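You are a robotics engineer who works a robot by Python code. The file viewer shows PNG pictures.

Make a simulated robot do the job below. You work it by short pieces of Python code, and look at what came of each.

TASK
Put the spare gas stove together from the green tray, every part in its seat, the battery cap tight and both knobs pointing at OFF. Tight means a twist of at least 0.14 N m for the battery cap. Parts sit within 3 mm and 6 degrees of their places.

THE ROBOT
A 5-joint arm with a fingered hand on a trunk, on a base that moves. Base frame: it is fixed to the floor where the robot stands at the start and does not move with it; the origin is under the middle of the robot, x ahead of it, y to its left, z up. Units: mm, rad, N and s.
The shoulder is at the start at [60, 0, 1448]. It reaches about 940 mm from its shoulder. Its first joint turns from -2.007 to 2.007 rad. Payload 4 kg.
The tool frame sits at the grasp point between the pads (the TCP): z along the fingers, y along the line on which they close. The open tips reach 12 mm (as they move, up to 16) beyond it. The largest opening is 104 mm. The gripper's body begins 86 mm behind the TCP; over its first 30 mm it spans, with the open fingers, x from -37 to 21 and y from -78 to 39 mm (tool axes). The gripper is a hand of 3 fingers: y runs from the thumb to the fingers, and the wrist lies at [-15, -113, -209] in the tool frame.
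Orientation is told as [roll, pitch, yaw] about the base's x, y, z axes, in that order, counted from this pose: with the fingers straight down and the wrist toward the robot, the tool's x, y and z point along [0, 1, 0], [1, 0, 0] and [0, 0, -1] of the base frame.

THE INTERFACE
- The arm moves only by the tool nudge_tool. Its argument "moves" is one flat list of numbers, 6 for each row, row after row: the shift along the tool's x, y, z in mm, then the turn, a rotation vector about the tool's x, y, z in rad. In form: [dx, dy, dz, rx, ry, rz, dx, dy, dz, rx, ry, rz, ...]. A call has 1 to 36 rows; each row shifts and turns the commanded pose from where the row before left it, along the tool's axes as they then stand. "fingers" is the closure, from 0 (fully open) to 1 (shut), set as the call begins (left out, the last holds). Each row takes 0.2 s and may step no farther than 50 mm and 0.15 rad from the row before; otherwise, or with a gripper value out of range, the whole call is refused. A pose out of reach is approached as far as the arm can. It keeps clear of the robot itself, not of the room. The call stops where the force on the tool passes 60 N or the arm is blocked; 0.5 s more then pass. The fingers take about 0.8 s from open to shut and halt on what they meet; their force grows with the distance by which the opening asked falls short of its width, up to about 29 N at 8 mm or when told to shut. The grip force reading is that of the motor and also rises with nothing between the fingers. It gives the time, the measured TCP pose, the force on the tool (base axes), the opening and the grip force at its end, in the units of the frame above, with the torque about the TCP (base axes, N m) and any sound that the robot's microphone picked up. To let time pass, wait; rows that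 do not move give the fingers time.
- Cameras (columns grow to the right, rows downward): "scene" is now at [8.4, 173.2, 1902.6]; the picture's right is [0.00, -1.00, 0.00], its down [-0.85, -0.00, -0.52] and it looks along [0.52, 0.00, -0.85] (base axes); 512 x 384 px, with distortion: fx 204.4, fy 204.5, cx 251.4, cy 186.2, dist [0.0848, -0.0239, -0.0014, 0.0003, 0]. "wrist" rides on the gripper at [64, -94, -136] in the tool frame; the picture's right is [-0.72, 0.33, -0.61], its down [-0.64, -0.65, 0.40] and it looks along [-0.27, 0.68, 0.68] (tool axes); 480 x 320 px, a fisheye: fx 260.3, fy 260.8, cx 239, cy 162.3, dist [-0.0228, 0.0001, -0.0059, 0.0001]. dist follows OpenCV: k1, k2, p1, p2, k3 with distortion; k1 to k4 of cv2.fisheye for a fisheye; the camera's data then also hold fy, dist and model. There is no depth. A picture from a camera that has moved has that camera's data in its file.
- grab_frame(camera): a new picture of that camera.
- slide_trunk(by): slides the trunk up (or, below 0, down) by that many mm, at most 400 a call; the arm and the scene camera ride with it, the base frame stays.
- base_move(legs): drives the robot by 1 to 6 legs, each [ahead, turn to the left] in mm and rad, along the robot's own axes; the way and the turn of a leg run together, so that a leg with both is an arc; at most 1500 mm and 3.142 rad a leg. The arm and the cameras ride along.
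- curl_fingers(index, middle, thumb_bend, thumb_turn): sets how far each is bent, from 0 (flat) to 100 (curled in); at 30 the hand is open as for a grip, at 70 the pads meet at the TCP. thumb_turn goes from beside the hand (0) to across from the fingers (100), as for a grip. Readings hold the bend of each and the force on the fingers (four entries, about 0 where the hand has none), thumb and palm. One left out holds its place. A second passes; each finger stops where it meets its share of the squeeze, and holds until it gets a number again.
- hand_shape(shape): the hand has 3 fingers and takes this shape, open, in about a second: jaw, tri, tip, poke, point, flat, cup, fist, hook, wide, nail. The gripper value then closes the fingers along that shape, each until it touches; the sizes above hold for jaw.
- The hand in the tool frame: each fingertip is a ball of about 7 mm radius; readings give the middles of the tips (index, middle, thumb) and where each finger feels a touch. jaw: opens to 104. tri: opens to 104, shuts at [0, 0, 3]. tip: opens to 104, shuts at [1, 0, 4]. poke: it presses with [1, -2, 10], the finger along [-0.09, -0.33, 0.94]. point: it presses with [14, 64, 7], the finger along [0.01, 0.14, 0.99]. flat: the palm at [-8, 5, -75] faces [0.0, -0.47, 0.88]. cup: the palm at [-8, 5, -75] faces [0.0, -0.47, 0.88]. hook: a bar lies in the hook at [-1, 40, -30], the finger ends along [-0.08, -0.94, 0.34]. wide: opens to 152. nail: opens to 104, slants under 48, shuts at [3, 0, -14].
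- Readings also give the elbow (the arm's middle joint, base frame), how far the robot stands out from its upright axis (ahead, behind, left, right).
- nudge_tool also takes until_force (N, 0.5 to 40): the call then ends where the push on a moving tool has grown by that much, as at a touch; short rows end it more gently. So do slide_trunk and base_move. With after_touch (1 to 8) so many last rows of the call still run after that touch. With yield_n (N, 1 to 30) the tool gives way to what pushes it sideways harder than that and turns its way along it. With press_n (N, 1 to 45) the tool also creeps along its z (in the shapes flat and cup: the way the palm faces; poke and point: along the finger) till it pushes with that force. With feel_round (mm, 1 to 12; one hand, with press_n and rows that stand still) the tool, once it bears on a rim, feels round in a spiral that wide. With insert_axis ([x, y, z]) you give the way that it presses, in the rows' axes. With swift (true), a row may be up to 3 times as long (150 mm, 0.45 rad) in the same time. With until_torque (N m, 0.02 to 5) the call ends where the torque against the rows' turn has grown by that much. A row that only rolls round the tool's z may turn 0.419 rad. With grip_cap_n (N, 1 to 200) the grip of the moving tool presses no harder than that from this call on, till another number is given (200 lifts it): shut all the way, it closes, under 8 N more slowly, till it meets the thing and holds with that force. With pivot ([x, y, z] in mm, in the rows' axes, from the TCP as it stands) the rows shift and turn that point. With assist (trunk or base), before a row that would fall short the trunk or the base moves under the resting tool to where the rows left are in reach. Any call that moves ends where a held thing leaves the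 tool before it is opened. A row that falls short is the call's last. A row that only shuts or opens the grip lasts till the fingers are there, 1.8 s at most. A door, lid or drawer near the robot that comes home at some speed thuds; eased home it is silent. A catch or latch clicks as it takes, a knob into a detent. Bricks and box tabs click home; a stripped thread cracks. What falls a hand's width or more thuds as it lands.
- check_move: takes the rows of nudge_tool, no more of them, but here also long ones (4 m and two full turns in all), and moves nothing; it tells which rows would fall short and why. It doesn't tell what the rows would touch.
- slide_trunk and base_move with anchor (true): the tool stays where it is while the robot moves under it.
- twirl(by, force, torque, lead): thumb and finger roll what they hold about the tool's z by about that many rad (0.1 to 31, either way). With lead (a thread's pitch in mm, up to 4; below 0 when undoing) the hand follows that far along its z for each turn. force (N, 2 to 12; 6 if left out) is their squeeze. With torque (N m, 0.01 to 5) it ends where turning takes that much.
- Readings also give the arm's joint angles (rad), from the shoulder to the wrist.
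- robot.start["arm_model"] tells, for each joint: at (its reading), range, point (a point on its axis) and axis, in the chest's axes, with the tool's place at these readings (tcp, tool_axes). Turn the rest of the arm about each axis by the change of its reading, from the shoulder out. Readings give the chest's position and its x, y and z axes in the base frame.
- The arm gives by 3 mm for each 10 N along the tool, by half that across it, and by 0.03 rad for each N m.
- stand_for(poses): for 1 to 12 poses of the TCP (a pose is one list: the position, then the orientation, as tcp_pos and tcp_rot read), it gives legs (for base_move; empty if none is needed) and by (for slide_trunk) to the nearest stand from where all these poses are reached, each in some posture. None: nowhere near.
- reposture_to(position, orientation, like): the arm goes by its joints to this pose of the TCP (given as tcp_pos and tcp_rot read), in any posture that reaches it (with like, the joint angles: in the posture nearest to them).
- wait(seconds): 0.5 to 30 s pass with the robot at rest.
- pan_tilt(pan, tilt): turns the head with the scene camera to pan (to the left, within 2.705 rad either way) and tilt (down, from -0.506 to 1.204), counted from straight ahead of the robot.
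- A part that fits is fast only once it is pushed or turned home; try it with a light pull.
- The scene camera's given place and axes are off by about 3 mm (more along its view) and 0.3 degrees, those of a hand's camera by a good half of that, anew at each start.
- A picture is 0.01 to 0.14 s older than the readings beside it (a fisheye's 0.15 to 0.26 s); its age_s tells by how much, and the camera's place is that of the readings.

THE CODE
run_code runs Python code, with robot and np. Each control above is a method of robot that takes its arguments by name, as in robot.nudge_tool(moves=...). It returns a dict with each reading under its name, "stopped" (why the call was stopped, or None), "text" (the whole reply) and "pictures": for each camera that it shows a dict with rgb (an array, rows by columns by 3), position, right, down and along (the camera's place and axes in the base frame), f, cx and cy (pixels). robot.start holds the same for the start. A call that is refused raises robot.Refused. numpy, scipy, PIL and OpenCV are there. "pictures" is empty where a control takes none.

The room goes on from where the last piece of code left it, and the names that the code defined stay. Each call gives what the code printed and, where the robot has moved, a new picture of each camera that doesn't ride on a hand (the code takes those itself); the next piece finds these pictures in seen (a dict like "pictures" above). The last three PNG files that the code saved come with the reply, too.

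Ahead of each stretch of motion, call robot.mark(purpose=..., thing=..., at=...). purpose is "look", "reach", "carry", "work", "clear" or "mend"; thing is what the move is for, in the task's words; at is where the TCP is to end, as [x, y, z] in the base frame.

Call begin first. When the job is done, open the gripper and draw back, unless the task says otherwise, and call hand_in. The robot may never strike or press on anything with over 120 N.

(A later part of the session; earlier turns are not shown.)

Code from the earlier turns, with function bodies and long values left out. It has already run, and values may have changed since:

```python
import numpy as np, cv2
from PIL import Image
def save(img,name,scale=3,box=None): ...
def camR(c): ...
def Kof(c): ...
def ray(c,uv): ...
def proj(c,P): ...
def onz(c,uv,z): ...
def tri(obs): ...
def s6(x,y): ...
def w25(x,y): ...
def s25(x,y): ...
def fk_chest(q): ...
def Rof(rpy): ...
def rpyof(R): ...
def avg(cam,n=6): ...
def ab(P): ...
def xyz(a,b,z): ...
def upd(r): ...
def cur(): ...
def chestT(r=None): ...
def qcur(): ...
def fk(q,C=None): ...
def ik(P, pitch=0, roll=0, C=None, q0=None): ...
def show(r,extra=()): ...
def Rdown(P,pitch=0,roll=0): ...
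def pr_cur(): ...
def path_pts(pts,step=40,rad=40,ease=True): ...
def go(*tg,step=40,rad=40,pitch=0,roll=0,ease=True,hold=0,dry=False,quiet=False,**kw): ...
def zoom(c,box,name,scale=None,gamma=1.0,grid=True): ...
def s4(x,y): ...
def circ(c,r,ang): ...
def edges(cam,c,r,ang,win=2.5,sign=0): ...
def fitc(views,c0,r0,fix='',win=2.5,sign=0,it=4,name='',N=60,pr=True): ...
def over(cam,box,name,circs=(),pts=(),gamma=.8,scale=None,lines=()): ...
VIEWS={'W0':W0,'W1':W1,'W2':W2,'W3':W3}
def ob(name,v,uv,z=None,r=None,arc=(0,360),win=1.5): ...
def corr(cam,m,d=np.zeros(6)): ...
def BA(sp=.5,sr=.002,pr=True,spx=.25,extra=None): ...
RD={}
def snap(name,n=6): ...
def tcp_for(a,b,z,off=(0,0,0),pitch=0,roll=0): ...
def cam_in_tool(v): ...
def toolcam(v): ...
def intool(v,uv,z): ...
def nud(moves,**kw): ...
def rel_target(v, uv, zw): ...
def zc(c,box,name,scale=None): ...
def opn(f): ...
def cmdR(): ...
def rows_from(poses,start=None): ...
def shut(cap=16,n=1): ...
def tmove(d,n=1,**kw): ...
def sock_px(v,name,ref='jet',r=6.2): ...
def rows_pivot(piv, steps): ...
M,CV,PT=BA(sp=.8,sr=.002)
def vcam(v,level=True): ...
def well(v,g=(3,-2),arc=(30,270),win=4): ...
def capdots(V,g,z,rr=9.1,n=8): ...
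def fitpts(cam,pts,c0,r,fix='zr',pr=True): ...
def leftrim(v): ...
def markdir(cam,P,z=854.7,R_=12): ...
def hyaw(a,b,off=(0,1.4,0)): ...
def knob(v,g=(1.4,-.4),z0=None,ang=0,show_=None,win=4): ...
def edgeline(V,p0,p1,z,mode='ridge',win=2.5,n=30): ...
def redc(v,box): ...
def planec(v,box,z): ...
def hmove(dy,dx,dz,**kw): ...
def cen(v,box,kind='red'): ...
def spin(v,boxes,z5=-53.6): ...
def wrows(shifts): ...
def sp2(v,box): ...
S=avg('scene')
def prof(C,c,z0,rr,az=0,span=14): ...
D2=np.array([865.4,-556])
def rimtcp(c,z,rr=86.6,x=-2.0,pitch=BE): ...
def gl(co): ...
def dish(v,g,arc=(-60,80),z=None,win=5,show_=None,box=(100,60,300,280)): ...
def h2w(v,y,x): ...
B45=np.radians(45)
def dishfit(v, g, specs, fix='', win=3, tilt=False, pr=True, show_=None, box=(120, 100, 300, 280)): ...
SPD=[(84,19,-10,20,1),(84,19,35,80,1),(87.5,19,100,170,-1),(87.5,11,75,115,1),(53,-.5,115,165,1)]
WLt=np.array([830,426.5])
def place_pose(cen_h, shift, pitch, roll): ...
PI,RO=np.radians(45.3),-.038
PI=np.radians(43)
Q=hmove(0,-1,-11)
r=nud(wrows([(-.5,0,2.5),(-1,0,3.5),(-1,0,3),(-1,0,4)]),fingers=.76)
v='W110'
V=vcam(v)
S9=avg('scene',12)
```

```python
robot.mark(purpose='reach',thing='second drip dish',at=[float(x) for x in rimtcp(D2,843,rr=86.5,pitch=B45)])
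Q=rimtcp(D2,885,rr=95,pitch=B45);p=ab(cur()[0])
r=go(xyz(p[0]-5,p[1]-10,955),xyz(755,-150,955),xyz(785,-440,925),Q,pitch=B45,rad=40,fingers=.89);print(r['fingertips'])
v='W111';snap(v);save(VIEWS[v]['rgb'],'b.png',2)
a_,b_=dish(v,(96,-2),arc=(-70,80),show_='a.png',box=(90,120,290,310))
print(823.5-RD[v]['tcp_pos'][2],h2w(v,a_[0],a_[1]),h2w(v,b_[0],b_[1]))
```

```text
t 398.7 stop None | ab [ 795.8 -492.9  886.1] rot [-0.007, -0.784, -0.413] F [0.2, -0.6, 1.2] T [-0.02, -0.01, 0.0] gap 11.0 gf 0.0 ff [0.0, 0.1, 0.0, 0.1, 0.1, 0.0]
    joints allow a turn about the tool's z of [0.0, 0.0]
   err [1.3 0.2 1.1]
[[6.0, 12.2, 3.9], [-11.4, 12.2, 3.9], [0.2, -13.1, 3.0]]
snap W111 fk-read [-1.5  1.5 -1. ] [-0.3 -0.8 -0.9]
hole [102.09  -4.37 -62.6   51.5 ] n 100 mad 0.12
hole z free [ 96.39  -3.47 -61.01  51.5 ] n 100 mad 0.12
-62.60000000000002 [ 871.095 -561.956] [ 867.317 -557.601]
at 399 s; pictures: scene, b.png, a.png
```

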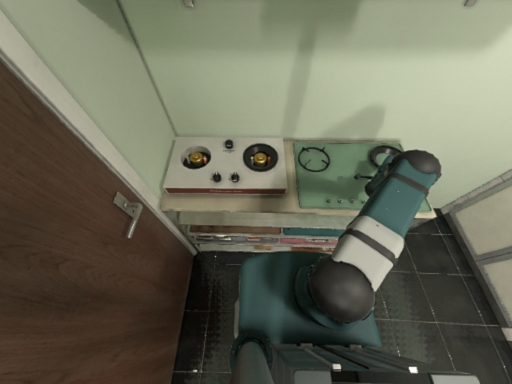

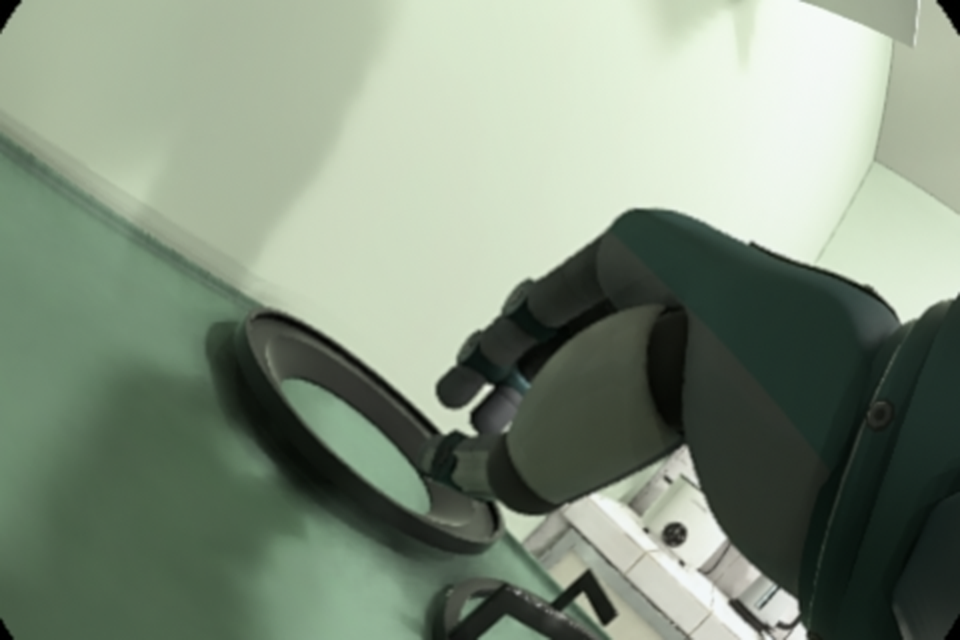

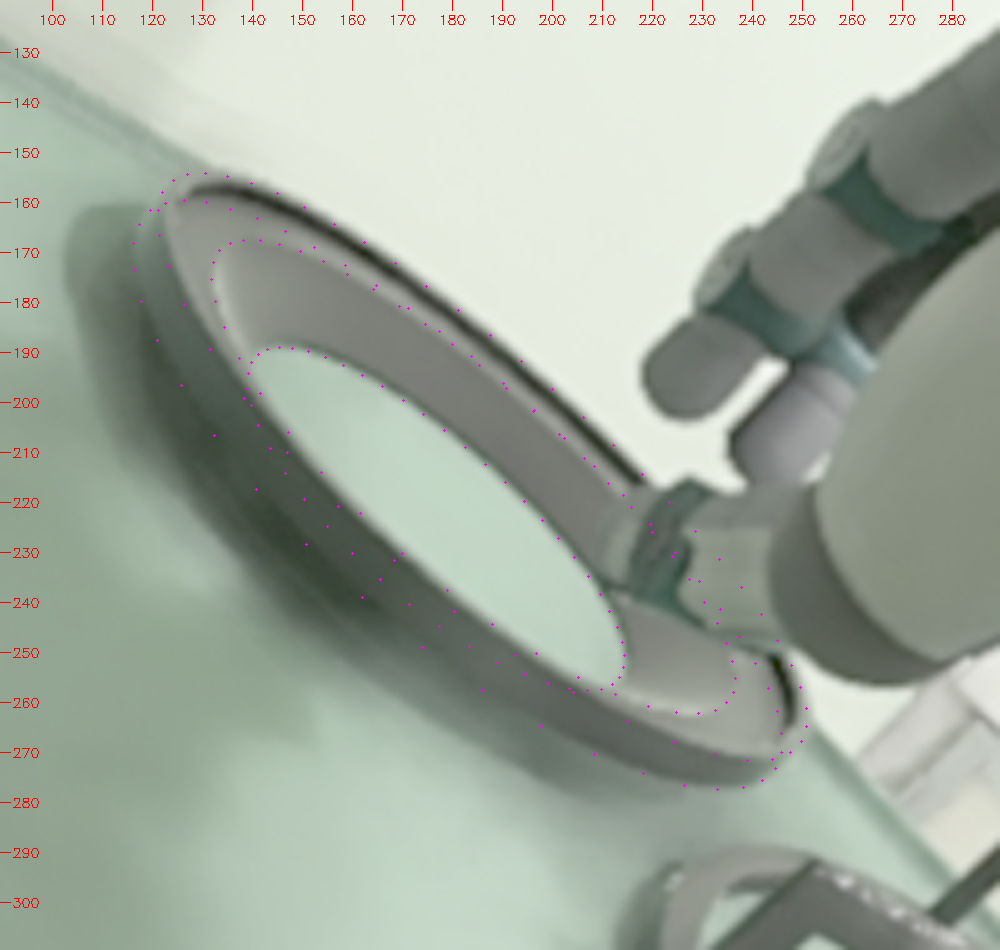

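```python
rows=[(0.5,-.2,-3),(.8,-.3,-5),(.8,-.3,-5),(.6,-.2,-5),(.4,0,-5),(.2,0,-5),(.2,0,-4),(.5,0,-3),(1.5,0,-2),(1.7,0,-1.5),(1.7,0,-1.5),(1,0,-1.5),(0.5,0,-1.5),(0,0,-1.5),(0,0,-1.5)]
print(np.sum(rows,0))
r=nud(wrows(rows),until_force=3.5);print(r['fingertips'],r['bend'])
v='W112';snap(v)
zoom(VIEWS[v],(125,105,285,265),'b.png',gamma=.4)
```

```text
[ 10.4  -1.  -46. ]
t 402.1 stop stopped in row 14: the force on the tool changed by as much as was asked; the commanded pose now lies on the row's line, as far along as the tool got | ab [ 800.8 -499.2  843.6] rot [-0.008, -0.785, -0.414] F [0.9, -0.1, 2.3] T [-0.01, -0.04, -0.01] gap 10.9 gf 0.1 ff [0.0, 0.0, 0.0, 0.0, 2.6, 0.0]
    touch [None, None, [3.1, -15.1, 12.0]]
    joints allow a turn about the tool's z of [0.0, 0.0]
    stopped in row 14 the force on the tool changed by as much as was asked; the commanded pose now lies on the row's line, as far along as the tool got
[[6.0, 12.2, 3.9], [-11.4, 12.2, 3.9], [-0.1, -11.7, 3.4]] [66.0, 66.0, 66.0, 100.0]
snap W112 fk-read [-0.3  1.1 -0.2] [ 0.3 -1.3 -1. ]
at 402 s; pictures: scene, b.png
```

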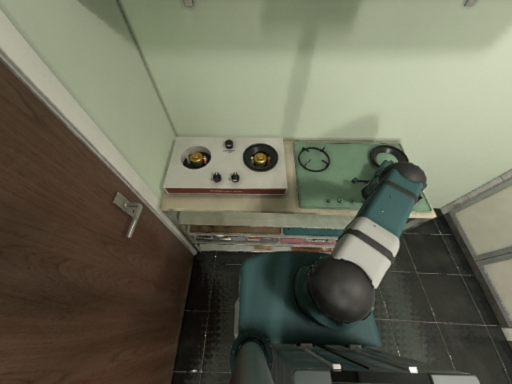

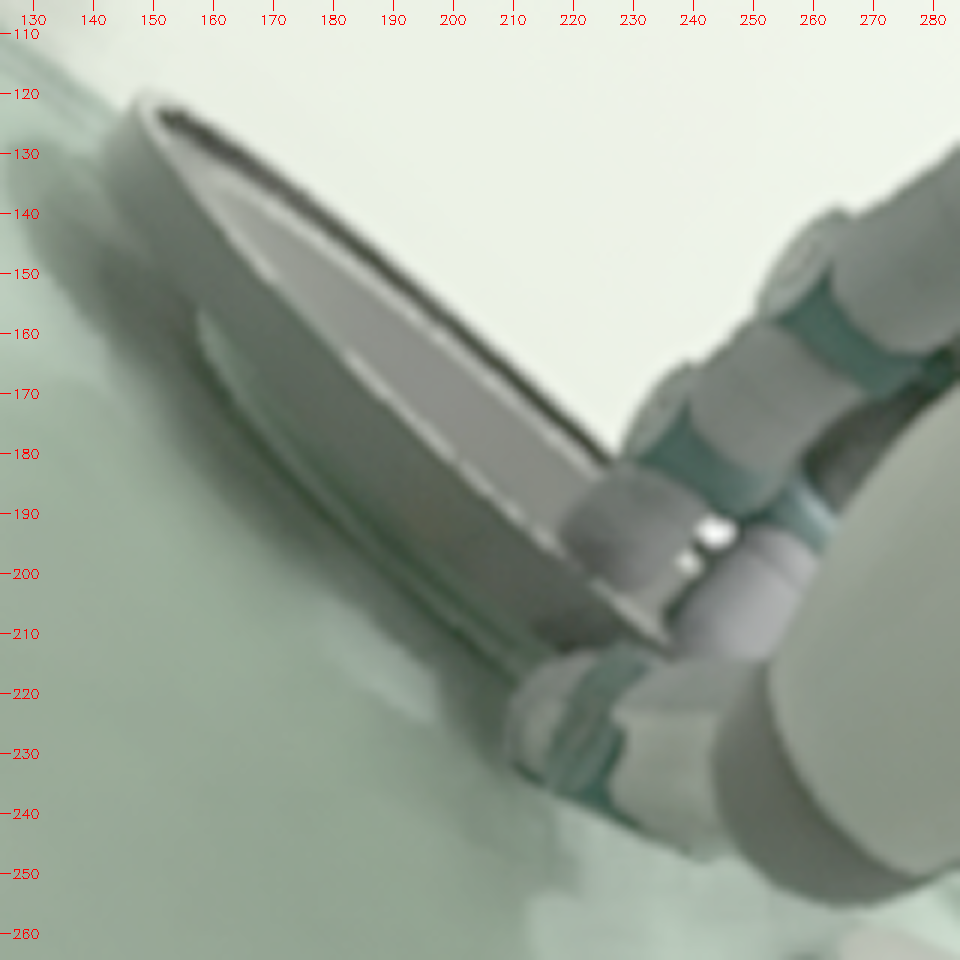

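```python
r=nud(wrows([(1.8,0,.2)]))
r=shut(29,4);print(r['bend'])
ff=r['finger forces']
if ff[4]>20:
    robot.mark(purpose='carry',thing='second drip dish',at=[float(x) for x in rimtcp(WLt,910,pitch=B45)])
    r=nud(wrows([(-.3,0,1.5),(-.5,0,2.5),(-.7,0,4),(-.7,0,4),(-.5,0,3),(0,0,1.5)]));print(r['fingertips'],r['bend'])
v='W113';snap(v)
x=dishfit(v,(89.5,-2,-19,-.03,0.01),SPD[:4],fix='y',win=4,tilt=True,show_='b.png',box=(115,105,285,275))
```

```text
t 402.8 stop None | ab [ 802.2 -500.2  846. ] rot [-0.008, -0.785, -0.414] F [-1.4, 1.4, 5.0] T [0.01, -0.02, -0.03] gap 8.8 gf 0.0 ff [0.1, 0.0, 0.1, 0.0, 5.1, 0.1]
    touch [None, None, [2.9, -16.1, 12.3]]
    joints allow a turn about the tool's z of [0.0, 0.0]
t 404.5 stop None | ab [ 801.8 -500.   844.1] rot [0.0, -0.781, -0.42] F [-0.2, 0.5, -0.7] T [0.01, 0.12, 0.01] gap 1.7 gf 29.3 ff [19.0, 11.2, 0.1, 0.0, 29.4, 0.0]
    mean force [-0.21, -0.11, 0.66]
    touch [[6.2, 4.1, 2.6], [-11.2, 6.2, 3.6], [-1.3, -2.5, 3.5]]
    joints allow a turn about the tool's z of [0.0, 0.0]
   tips [[6.9, 6.1, 3.2], [-10.1, 9.5, 4.5], [-1.0, -6.6, 1.5]]
[70.0, 68.0, 70.0, 100.0]
t 406.1 stop None | ab [ 801.  -498.3  859.7] rot [-0.001, -0.783, -0.42] F [-0.1, 0.0, -1.5] T [0.05, 0.08, -0.03] gap 2.5 gf 29.4 ff [18.1, 12.0, 0.1, 0.1, 28.7, 0.0]
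    touch [[6.8, 3.5, 2.3], [-6.8, 5.4, 2.4], [0.4, -3.3, 3.8]]
    joints allow a turn about the tool's z of [0.0, 0.0]
[[6.9, 6.1, 3.2], [-5.7, 8.6, 3.9], [-1.0, -6.6, 1.5]] [71.0, 68.0, 70.0, 100.0]
snap W113 fk-read [-0.7 -0.9  0. ] [-0.6  1.6 -0.4]
dish [ 89.5    1.16 -17.66] tilt [-1.1 -1.5] mad 0.49
at 406 s; pictures: scene, b.png
```

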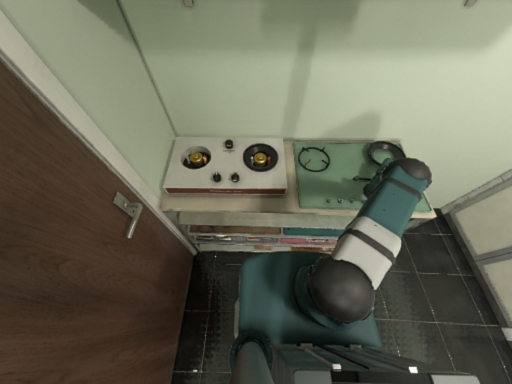

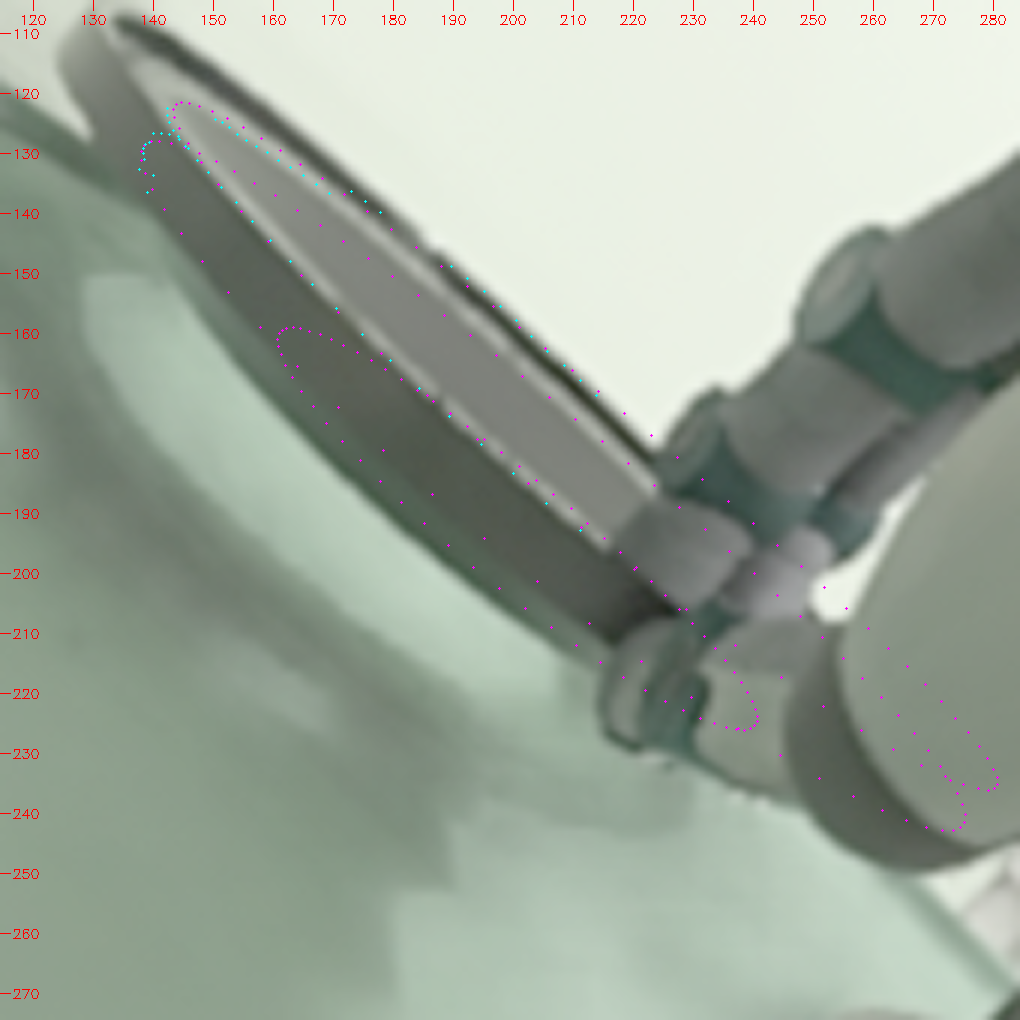

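```python
xa=dishfit('W113',(87.5,20,-19,-.02,0.0),SPD[:4],fix='y',win=5,tilt=True,show_='a.png',box=(105,90,285,265))
r=nud(wrows([(-1,0,3),(-2,0,6),(-3,0,8),(-3,0,8),(-2,0,5),(0,0,2)]));print(r['fingertips'],r['bend'])
v='W114';snap(v)
xb=dishfit(v,xa,SPD[:4],fix='y',win=5,tilt=True,show_='b.png',box=(105,90,285,265))
```

```text
dish [ 87.5   22.15 -17.2 ] tilt [-0.6  1.5] mad 0.1
t 407.4 stop stopped in row 5: the held thing left the tool; the commanded pose is now the measured one | ab [ 796.4 -495.9  876.6] rot [0.001, -0.786, -0.421] F [-0.1, 0.1, -0.1] T [-0.02, 0.0, -0.01] gap 0.0 gf 28.9 ff [0.0, 0.0, 0.1, 0.0, 0.0, 0.0]
    joints allow a turn about the tool's z of [0.0, 0.0]
    stopped in row 5 the held thing left the tool; the commanded pose is now the measured one
[[6.3, 5.5, 3.6], [-10.7, -4.9, -3.2], [1.3, 3.2, -0.6]] [70.0, 75.0, 77.0, 100.0]
snap W114 fk-read [-0.   0.1  0.6] [-1.3 -1.4 -1.1]
dish [ 87.5   25.49 -17.23] tilt [2.2 1.8] mad 0.51
at 408 s; pictures: scene, a.png, b.png
```

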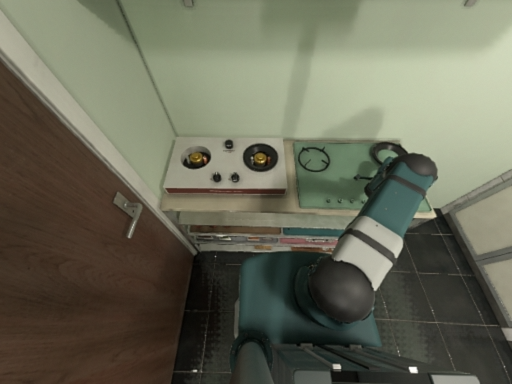

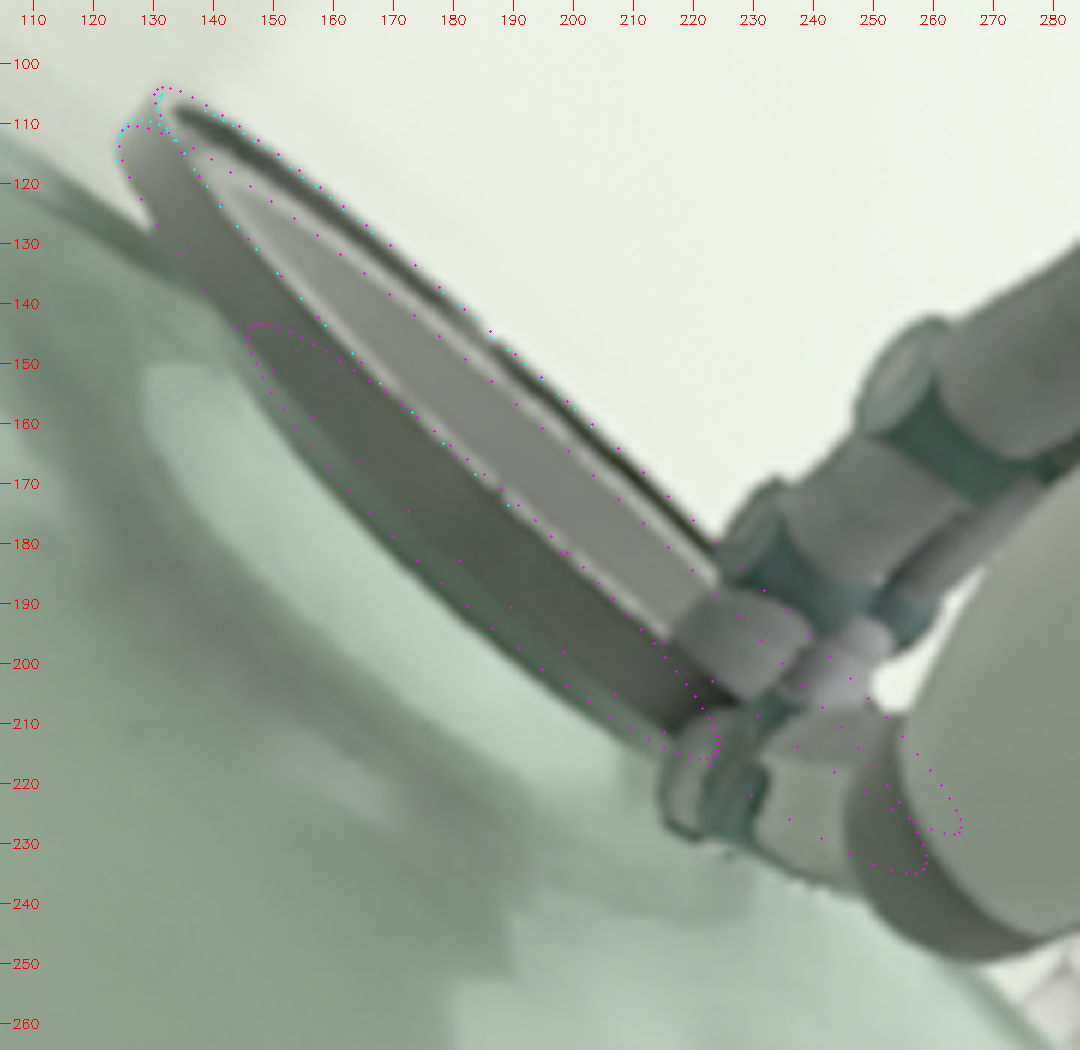

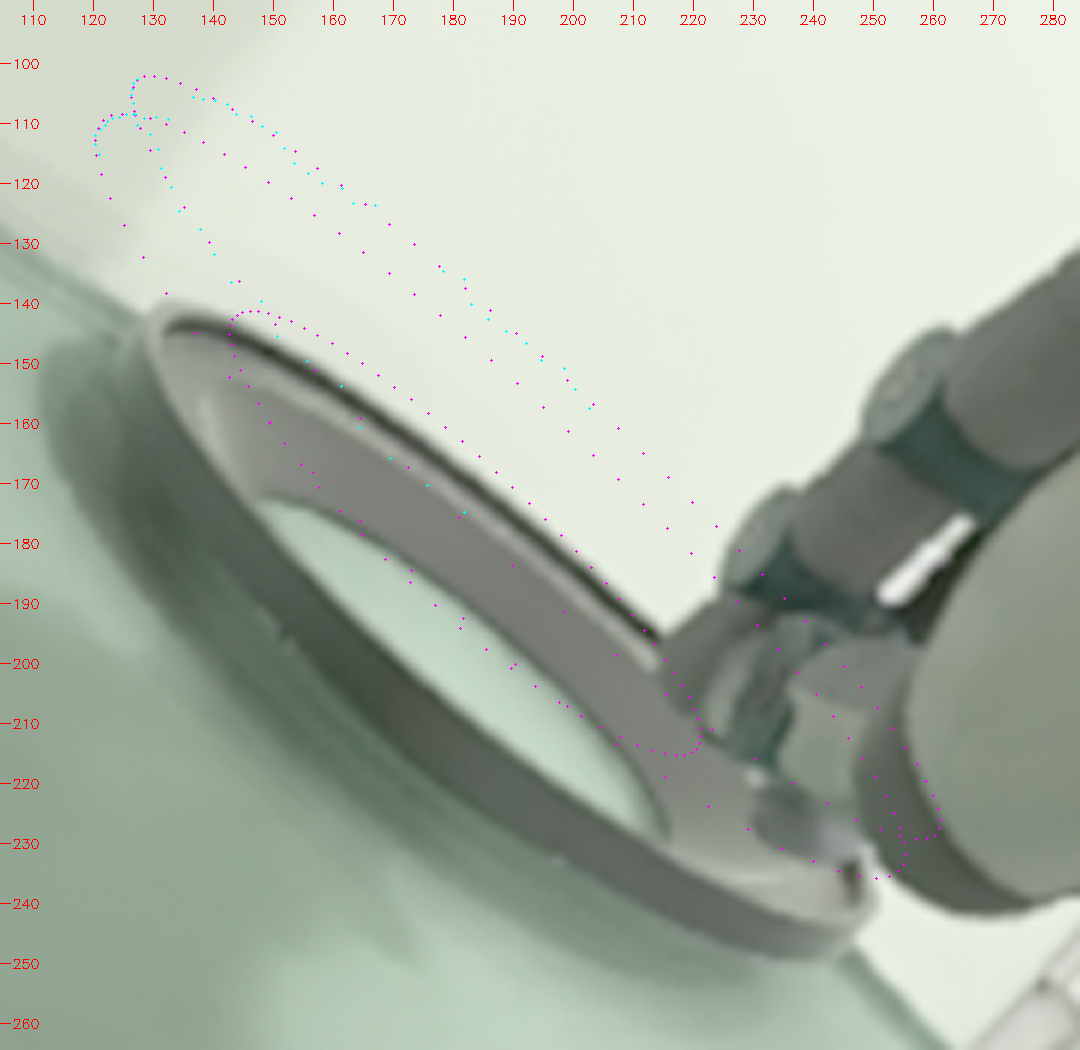

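```python
v='W114';V=vcam(v);zt=RD[v]['tcp_pos'][2]
g=ab(onz(V,np.array([[178,203.]]),823.5-zt))[0];print(g)
x=dishfit(v,(112,5,823.5-zt),[(51.5,0,-70,60,-1),(84,19,0,80,1),(87.5,11,200,250,1),(87.5,19,250,275,1)],win=6,show_='a.png',box=(105,120,285,275))
a_,b_=dish(v,x[:2],arc=(-70,60));print(h2w(v,x[0],x[1]),h2w(v,b_[0],b_[1]),823.5-zt)
S10=avg('scene',12)
c2=h2w(v,x[0],x[1])
so=fitc([(S10,0,130)],(c2[0],c2[1],842.5),87.5,fix='zr',win=1.5,sign=1,name='dish rim',N=60)
so=fitc([(S,0,130)],(865,-556,842.5),87.5,fix='zr',win=1.5,sign=1,name='dish rim before',N=60)
over(S10,(355,130,430,200),'b.png',[(c2[0],c2[1],842.5,87.5)],gamma=.6)
```

```text
[129.27    4.072 -53.1  ]
dish [112.6    2.8  -47.12] tilt [0. 0.] mad 0.18
hole [138.99  -2.94 -53.1   51.5 ] n 100 mad 0.13
hole z free [114.17   2.52 -47.45  51.5 ] n 100 mad 0.12
[ 883.872 -566.947] [ 884.883 -568.175] -53.10000000000002
dish rim [ 889.32 -569.99  842.5    87.5 ] n 36 mad 0.13
dish rim before [ 859.26 -542.4   842.5    87.5 ] n 50 mad 0.13
at 408 s; pictures: a.png, b.png
```

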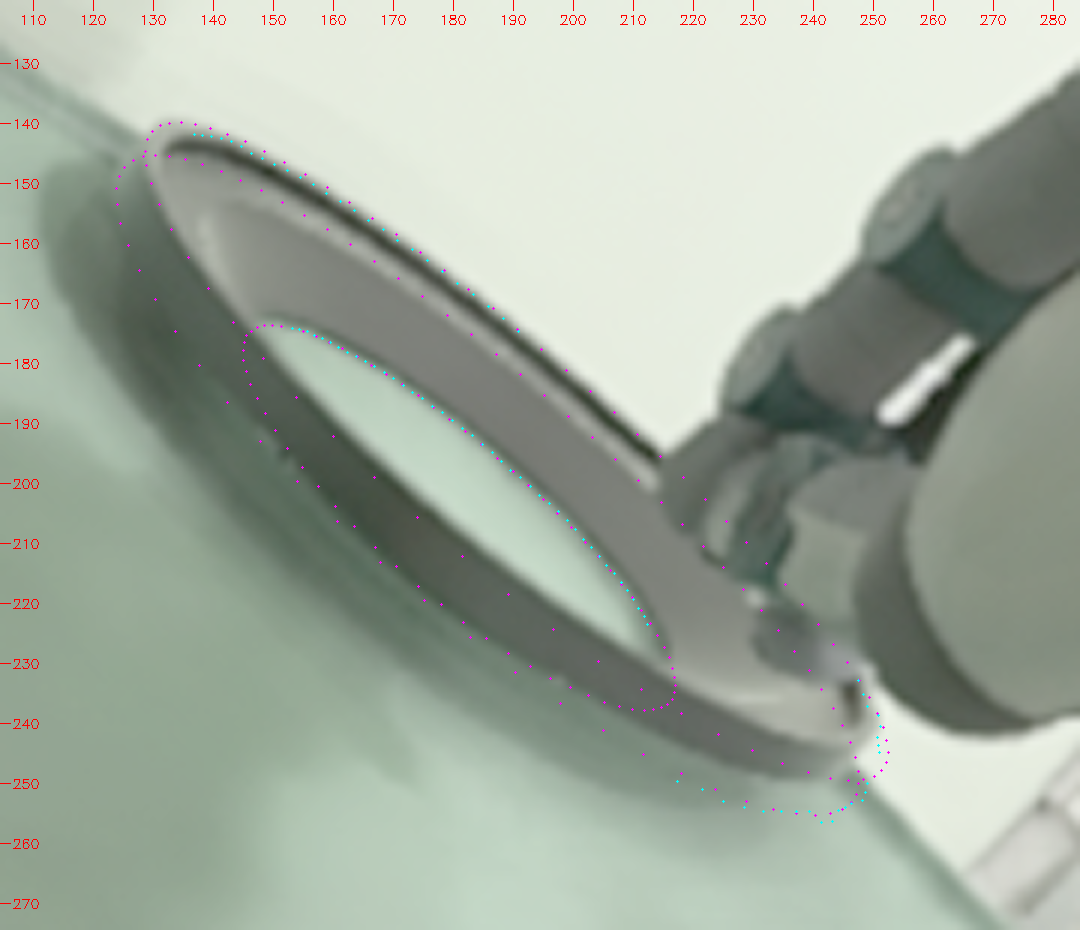

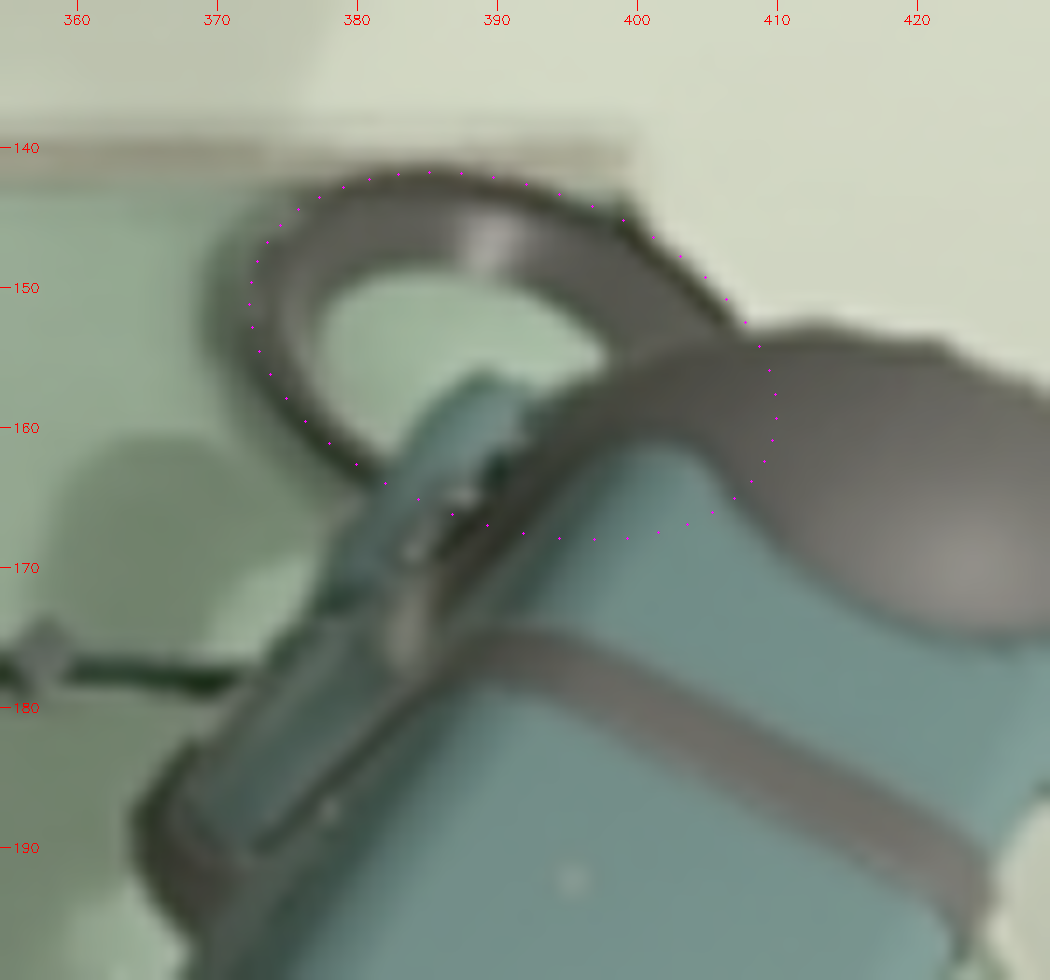

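```python
sp_=[(51.5,0,-60,55,-1),(84,19,0,80,1),(84,19,150,178,-1),(87.5,19,200,250,-1),(87.5,11,200,235,1),(87.5,19,255,275,1)]
x=dishfit(v,(132,-3,-51.5),sp_,win=4,tilt=True,show_='a.png',box=(105,120,285,275));print(h2w(v,x[0],x[1]))
x0=dishfit('W111',(96.4,-3.5,-61),[(51.5,0,-40,75,-1),(84,19,0,80,1),(84,19,150,178,-1),(87.5,19,200,250,-1),(87.5,11,200,235,1),(87.5,19,255,275,1)],win=3,tilt=True)
print('tray right rim',ab(onz(CV['W57'],np.array([[281.,76],[295,102]]),829)),ab(onz(CV['W111'],np.array([[252.,268],[283,301]]),829)))
print('scene tray corner',ab(onz(S10,np.array([[399.3,143.5],[431,210],[360,142.5]]),829)))
zoom(VIEWS[v],(200,200,330,320),'b.png',gamma=.5)
```

```text
dish [118.69   6.3  -47.79] tilt [-0.7 -1.1] mad 0.19
[ 890.772 -568.241]
dish [ 97.54  -3.56 -61.11] tilt [-0.1  0.2] mad 0.23
tray right rim [[ 810.968 -636.552  829.   ]
 [ 761.158 -642.001  829.   ]] [[ 798.609 -644.937  829.   ]
 [ 741.118 -644.784  829.   ]]
scene tray corner [[ 970.792 -646.961  829.   ]
 [ 576.729 -638.91   829.   ]
 [ 981.83  -445.461  829.   ]]
at 408 s; pictures: a.png, b.png
```

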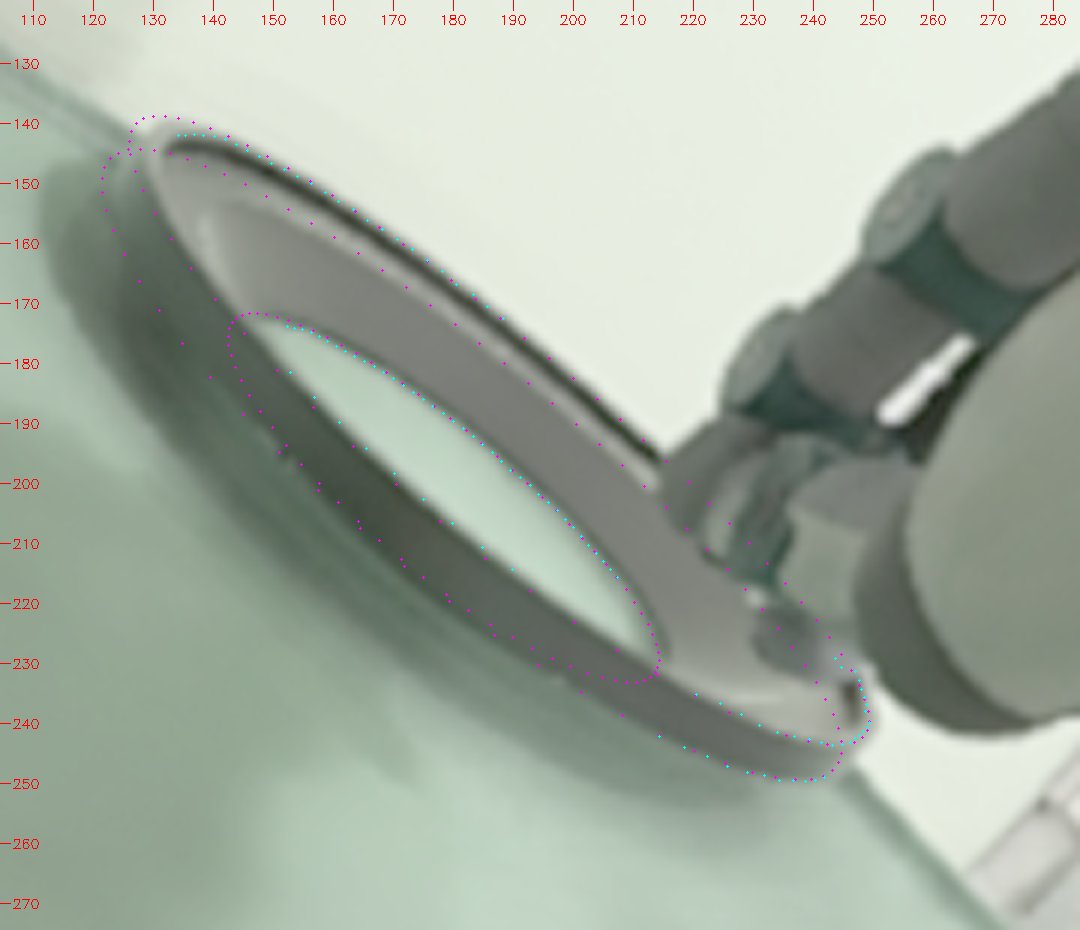

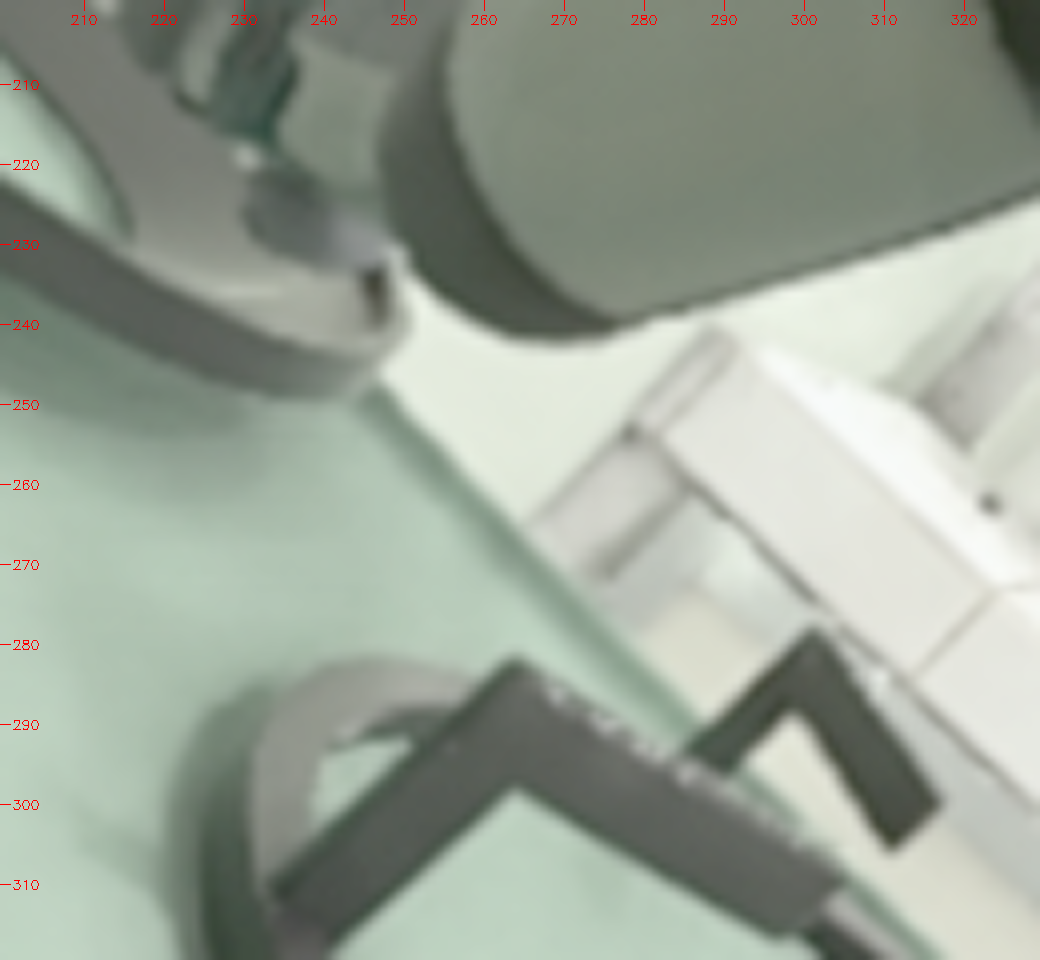

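```python
def width_fit(v,pl,pr_,r_=87.5):
    V=vcam(v);c0=ab(np.array(V['position']));A=[ab(onz(V,np.array([p],float),c0[2]-60))[0]-c0 for p in (pl,pr_)]
    an=[np.arctan2(a[1],a[0]) for a in A];d=r_/np.sin((an[0]-an[1])/2);m=np.mean(an)
    return c0[:2]+d*np.array([np.cos(m),np.sin(m)])
zoom(VIEWS['W114'],(115,132,145,162),'a.png',gamma=.6);zoom(VIEWS['W111'],(108,147,138,177),'b.png',gamma=.6)
A_=zoom(VIEWS['W114'],(232,228,262,258),None,16,.6)[0];B_=zoom(VIEWS['W111'],(232,255,262,285),None,16,.6)[0]
C_=zoom(VIEWS['W114'],(115,132,145,162),None,16,.6)[0];D_=zoom(VIEWS['W111'],(108,147,138,177),None,16,.6)[0]
Image.fromarray(np.vstack([np.hstack([C_,A_]),np.hstack([D_,B_])])).save('a.png')
import os;os.remove('b.png')
```

```text
at 408 s; pictures: a.png
```

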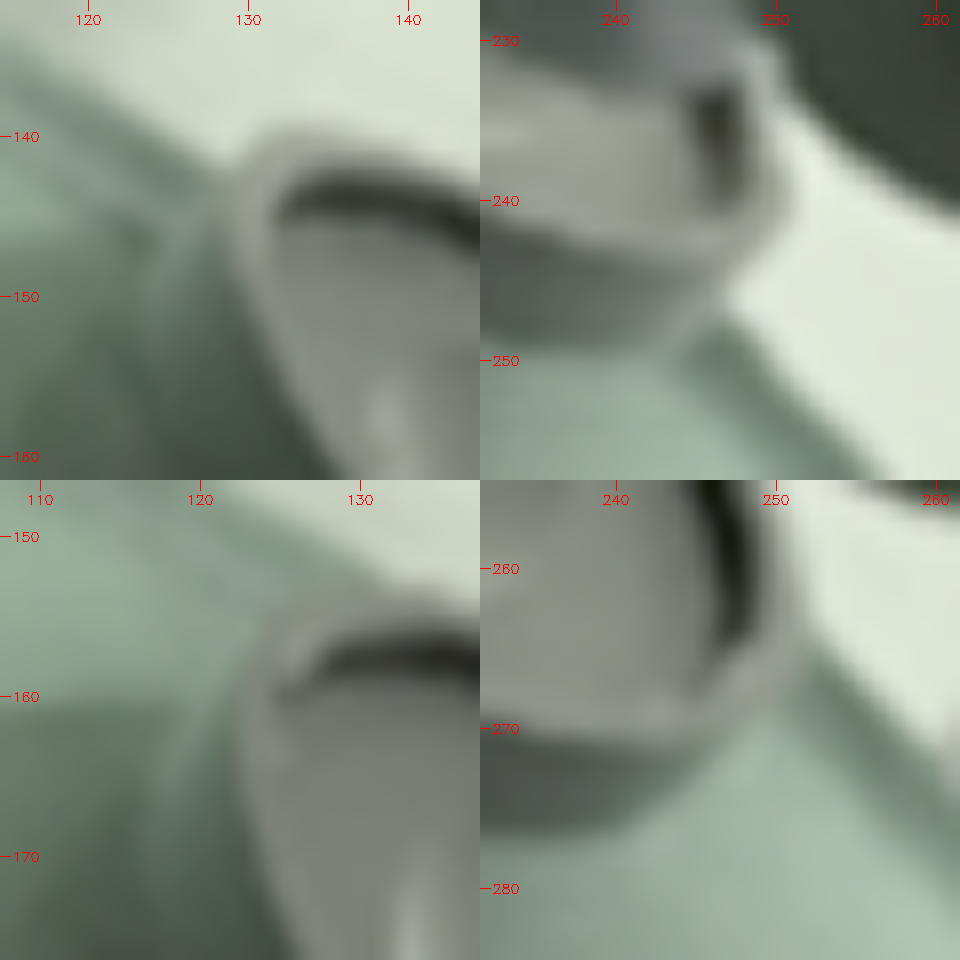

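```python
a1=width_fit('W111',(119.8,160.5),(247.2,271.8));a4=width_fit('W114',(126.4,145),(247.8,244.4));print(a1,a4,h2w('W111',*a1),h2w('W114',*a4))
x=dishfit('W114',(a4[0],a4[1],-50),sp_,fix='yx',win=3,tilt=True,show_='a.png',box=(105,120,285,275))
```

```text
[94.836 -3.353] [120.927   4.28 ] [ 866.201 -556.51 ] [ 891.163 -571.229]
dish [120.93   4.28 -48.37] tilt [-0.6 -1.1] mad 0.21
at 408 s; pictures: a.png
```

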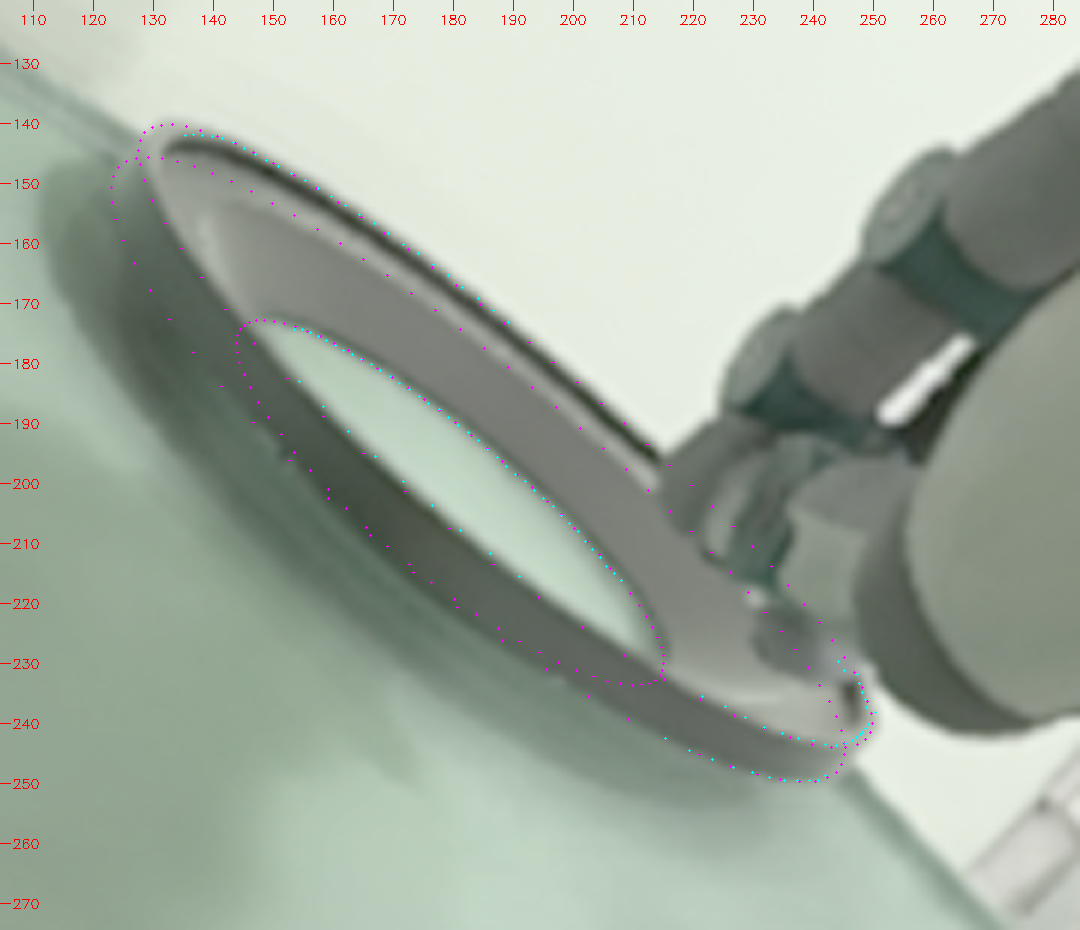

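```python
D2=np.array([892.3,-572.2])
Qf=rimtcp(D2,843,rr=85,x=-4,pitch=B45);q,T_,e=ik(Qf,B45);print(ab(Qf),q,e)
robot.mark(purpose='mend',thing='second drip dish',at=[float(x) for x in Qf])
Q=rimtcp(D2,880,rr=96,x=-4,pitch=B45)
r=go(Q,pitch=B45,step=8,fingers=.89);print(r['fingertips'])
v='W115';snap(v)
sp_=[(51.5,0,-40,75,-1),(84,19,0,80,1),(84,19,150,178,-1),(87.5,19,200,250,-1),(87.5,11,200,235,1),(87.5,19,255,270,1)]
x=dishfit(v,(96,-4,-54),sp_,win=4,tilt=True,show_='a.png',box=(100,125,285,295));print(h2w(v,x[0],x[1]),823.5-RD[v]['tcp_pos'][2])
a_,b_=dish(v,x[:2],arc=(-60,75),z=x[2])
```

```text
[ 829.732 -514.516  843.   ] [ 0.7    1.576  1.023 -0.888  0.   ] 2.0113335116309848e-11
t 409.4 stop None | ab [ 820.9 -507.2  878.3] rot [0.0, -0.786, -0.414] F [-1.0, -0.3, -0.5] T [0.0, 0.01, -0.02] gap 12.4 gf 0.2 ff [0.0, 0.0, 0.0, 0.0, 0.0, 0.0]
    joints allow a turn about the tool's z of [0.0, 0.0]
   err [-0.5  0.1 -1.7]
[[6.1, 13.4, 4.0], [-11.3, 13.0, 4.0], [0.9, -13.7, 3.1]]
snap W115 fk-read [-0.6 -0.1 -0.4] [2.7 1.1 1.2]
dish [ 92.91  -4.16 -50.85] tilt [-0.3 -0.1] mad 0.21
[ 889.238 -570.212] -54.799999999999955
hole [ 91.3   -3.96 -50.85  51.5 ] n 93 mad 0.01
hole z free [ 95.17  -4.38 -51.87  51.5 ] n 92 mad 0.01
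at 409 s; pictures: scene, a.png
```

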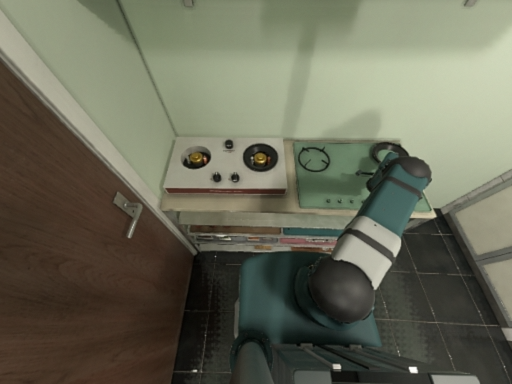

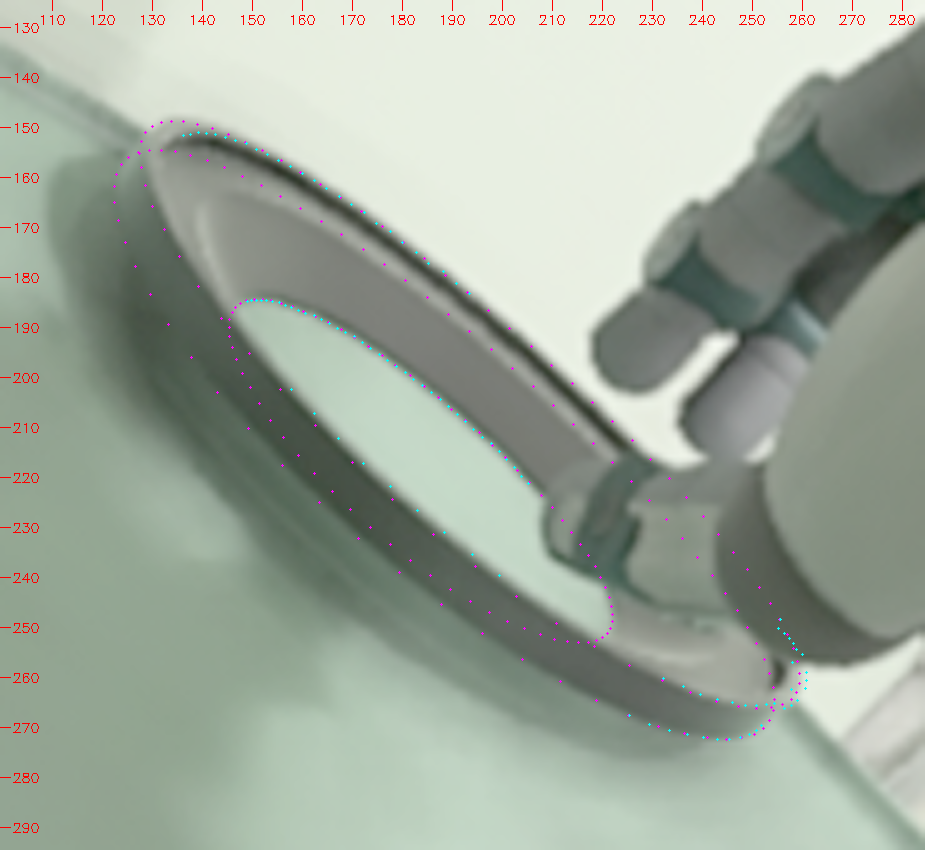

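```python
rows=[(0.5,0,-3),(.8,0,-5),(.8,0,-5),(.8,0,-5),(.8,0,-4),(1,0,-3),(1.5,0,-2.5),(1.7,0,-1.7),(1.7,0,-1.3),(1.2,0,-1.3),(.5,0,-1.3),(0,0,-1.3),(0,0,-1.3),(0,0,-1.3),(0,0,-1.3)]
print(np.sum(rows,0))
r=nud(wrows(rows),until_force=3);print(r['fingertips'],r['bend'])
v='W116';snap(v)
x=dishfit(v,(86,-4,-18.5,0,0),SPD[:4],fix='y',win=4,tilt=True,show_='b.png',box=(115,105,285,275))
```

```text
[ 11.3   0.  -38.3]
t 412.9 stop stopped in row 15: the force on the tool changed by as much as was asked; the commanded pose now lies on the row's line, as far along as the tool got | ab [ 830.2 -516.1  844. ] rot [0.0, -0.786, -0.414] F [0.4, 0.7, 2.7] T [-0.01, 0.03, 0.01] gap 10.1 gf 0.0 ff [0.0, 0.1, 0.1, 0.1, 2.7, 0.0]
    touch [None, None, [3.9, -14.3, 12.1]]
    joints allow a turn about the tool's z of [0.0, 0.0]
    stopped in row 15 the force on the tool changed by as much as was asked; the commanded pose now lies on the row's line, as far along as the tool got
[[6.1, 13.4, 4.0], [-11.3, 13.0, 4.0], [0.0, -11.9, 3.5]] [65.0, 66.0, 67.0, 100.0]
snap W116 fk-read [-1.5  1.1  1.4] [ 1.9 -1.   1.2]
dish [ 86.    -5.68 -17.35] tilt [-0.2  0.4] mad 0.11
at 413 s; pictures: scene, b.png
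```

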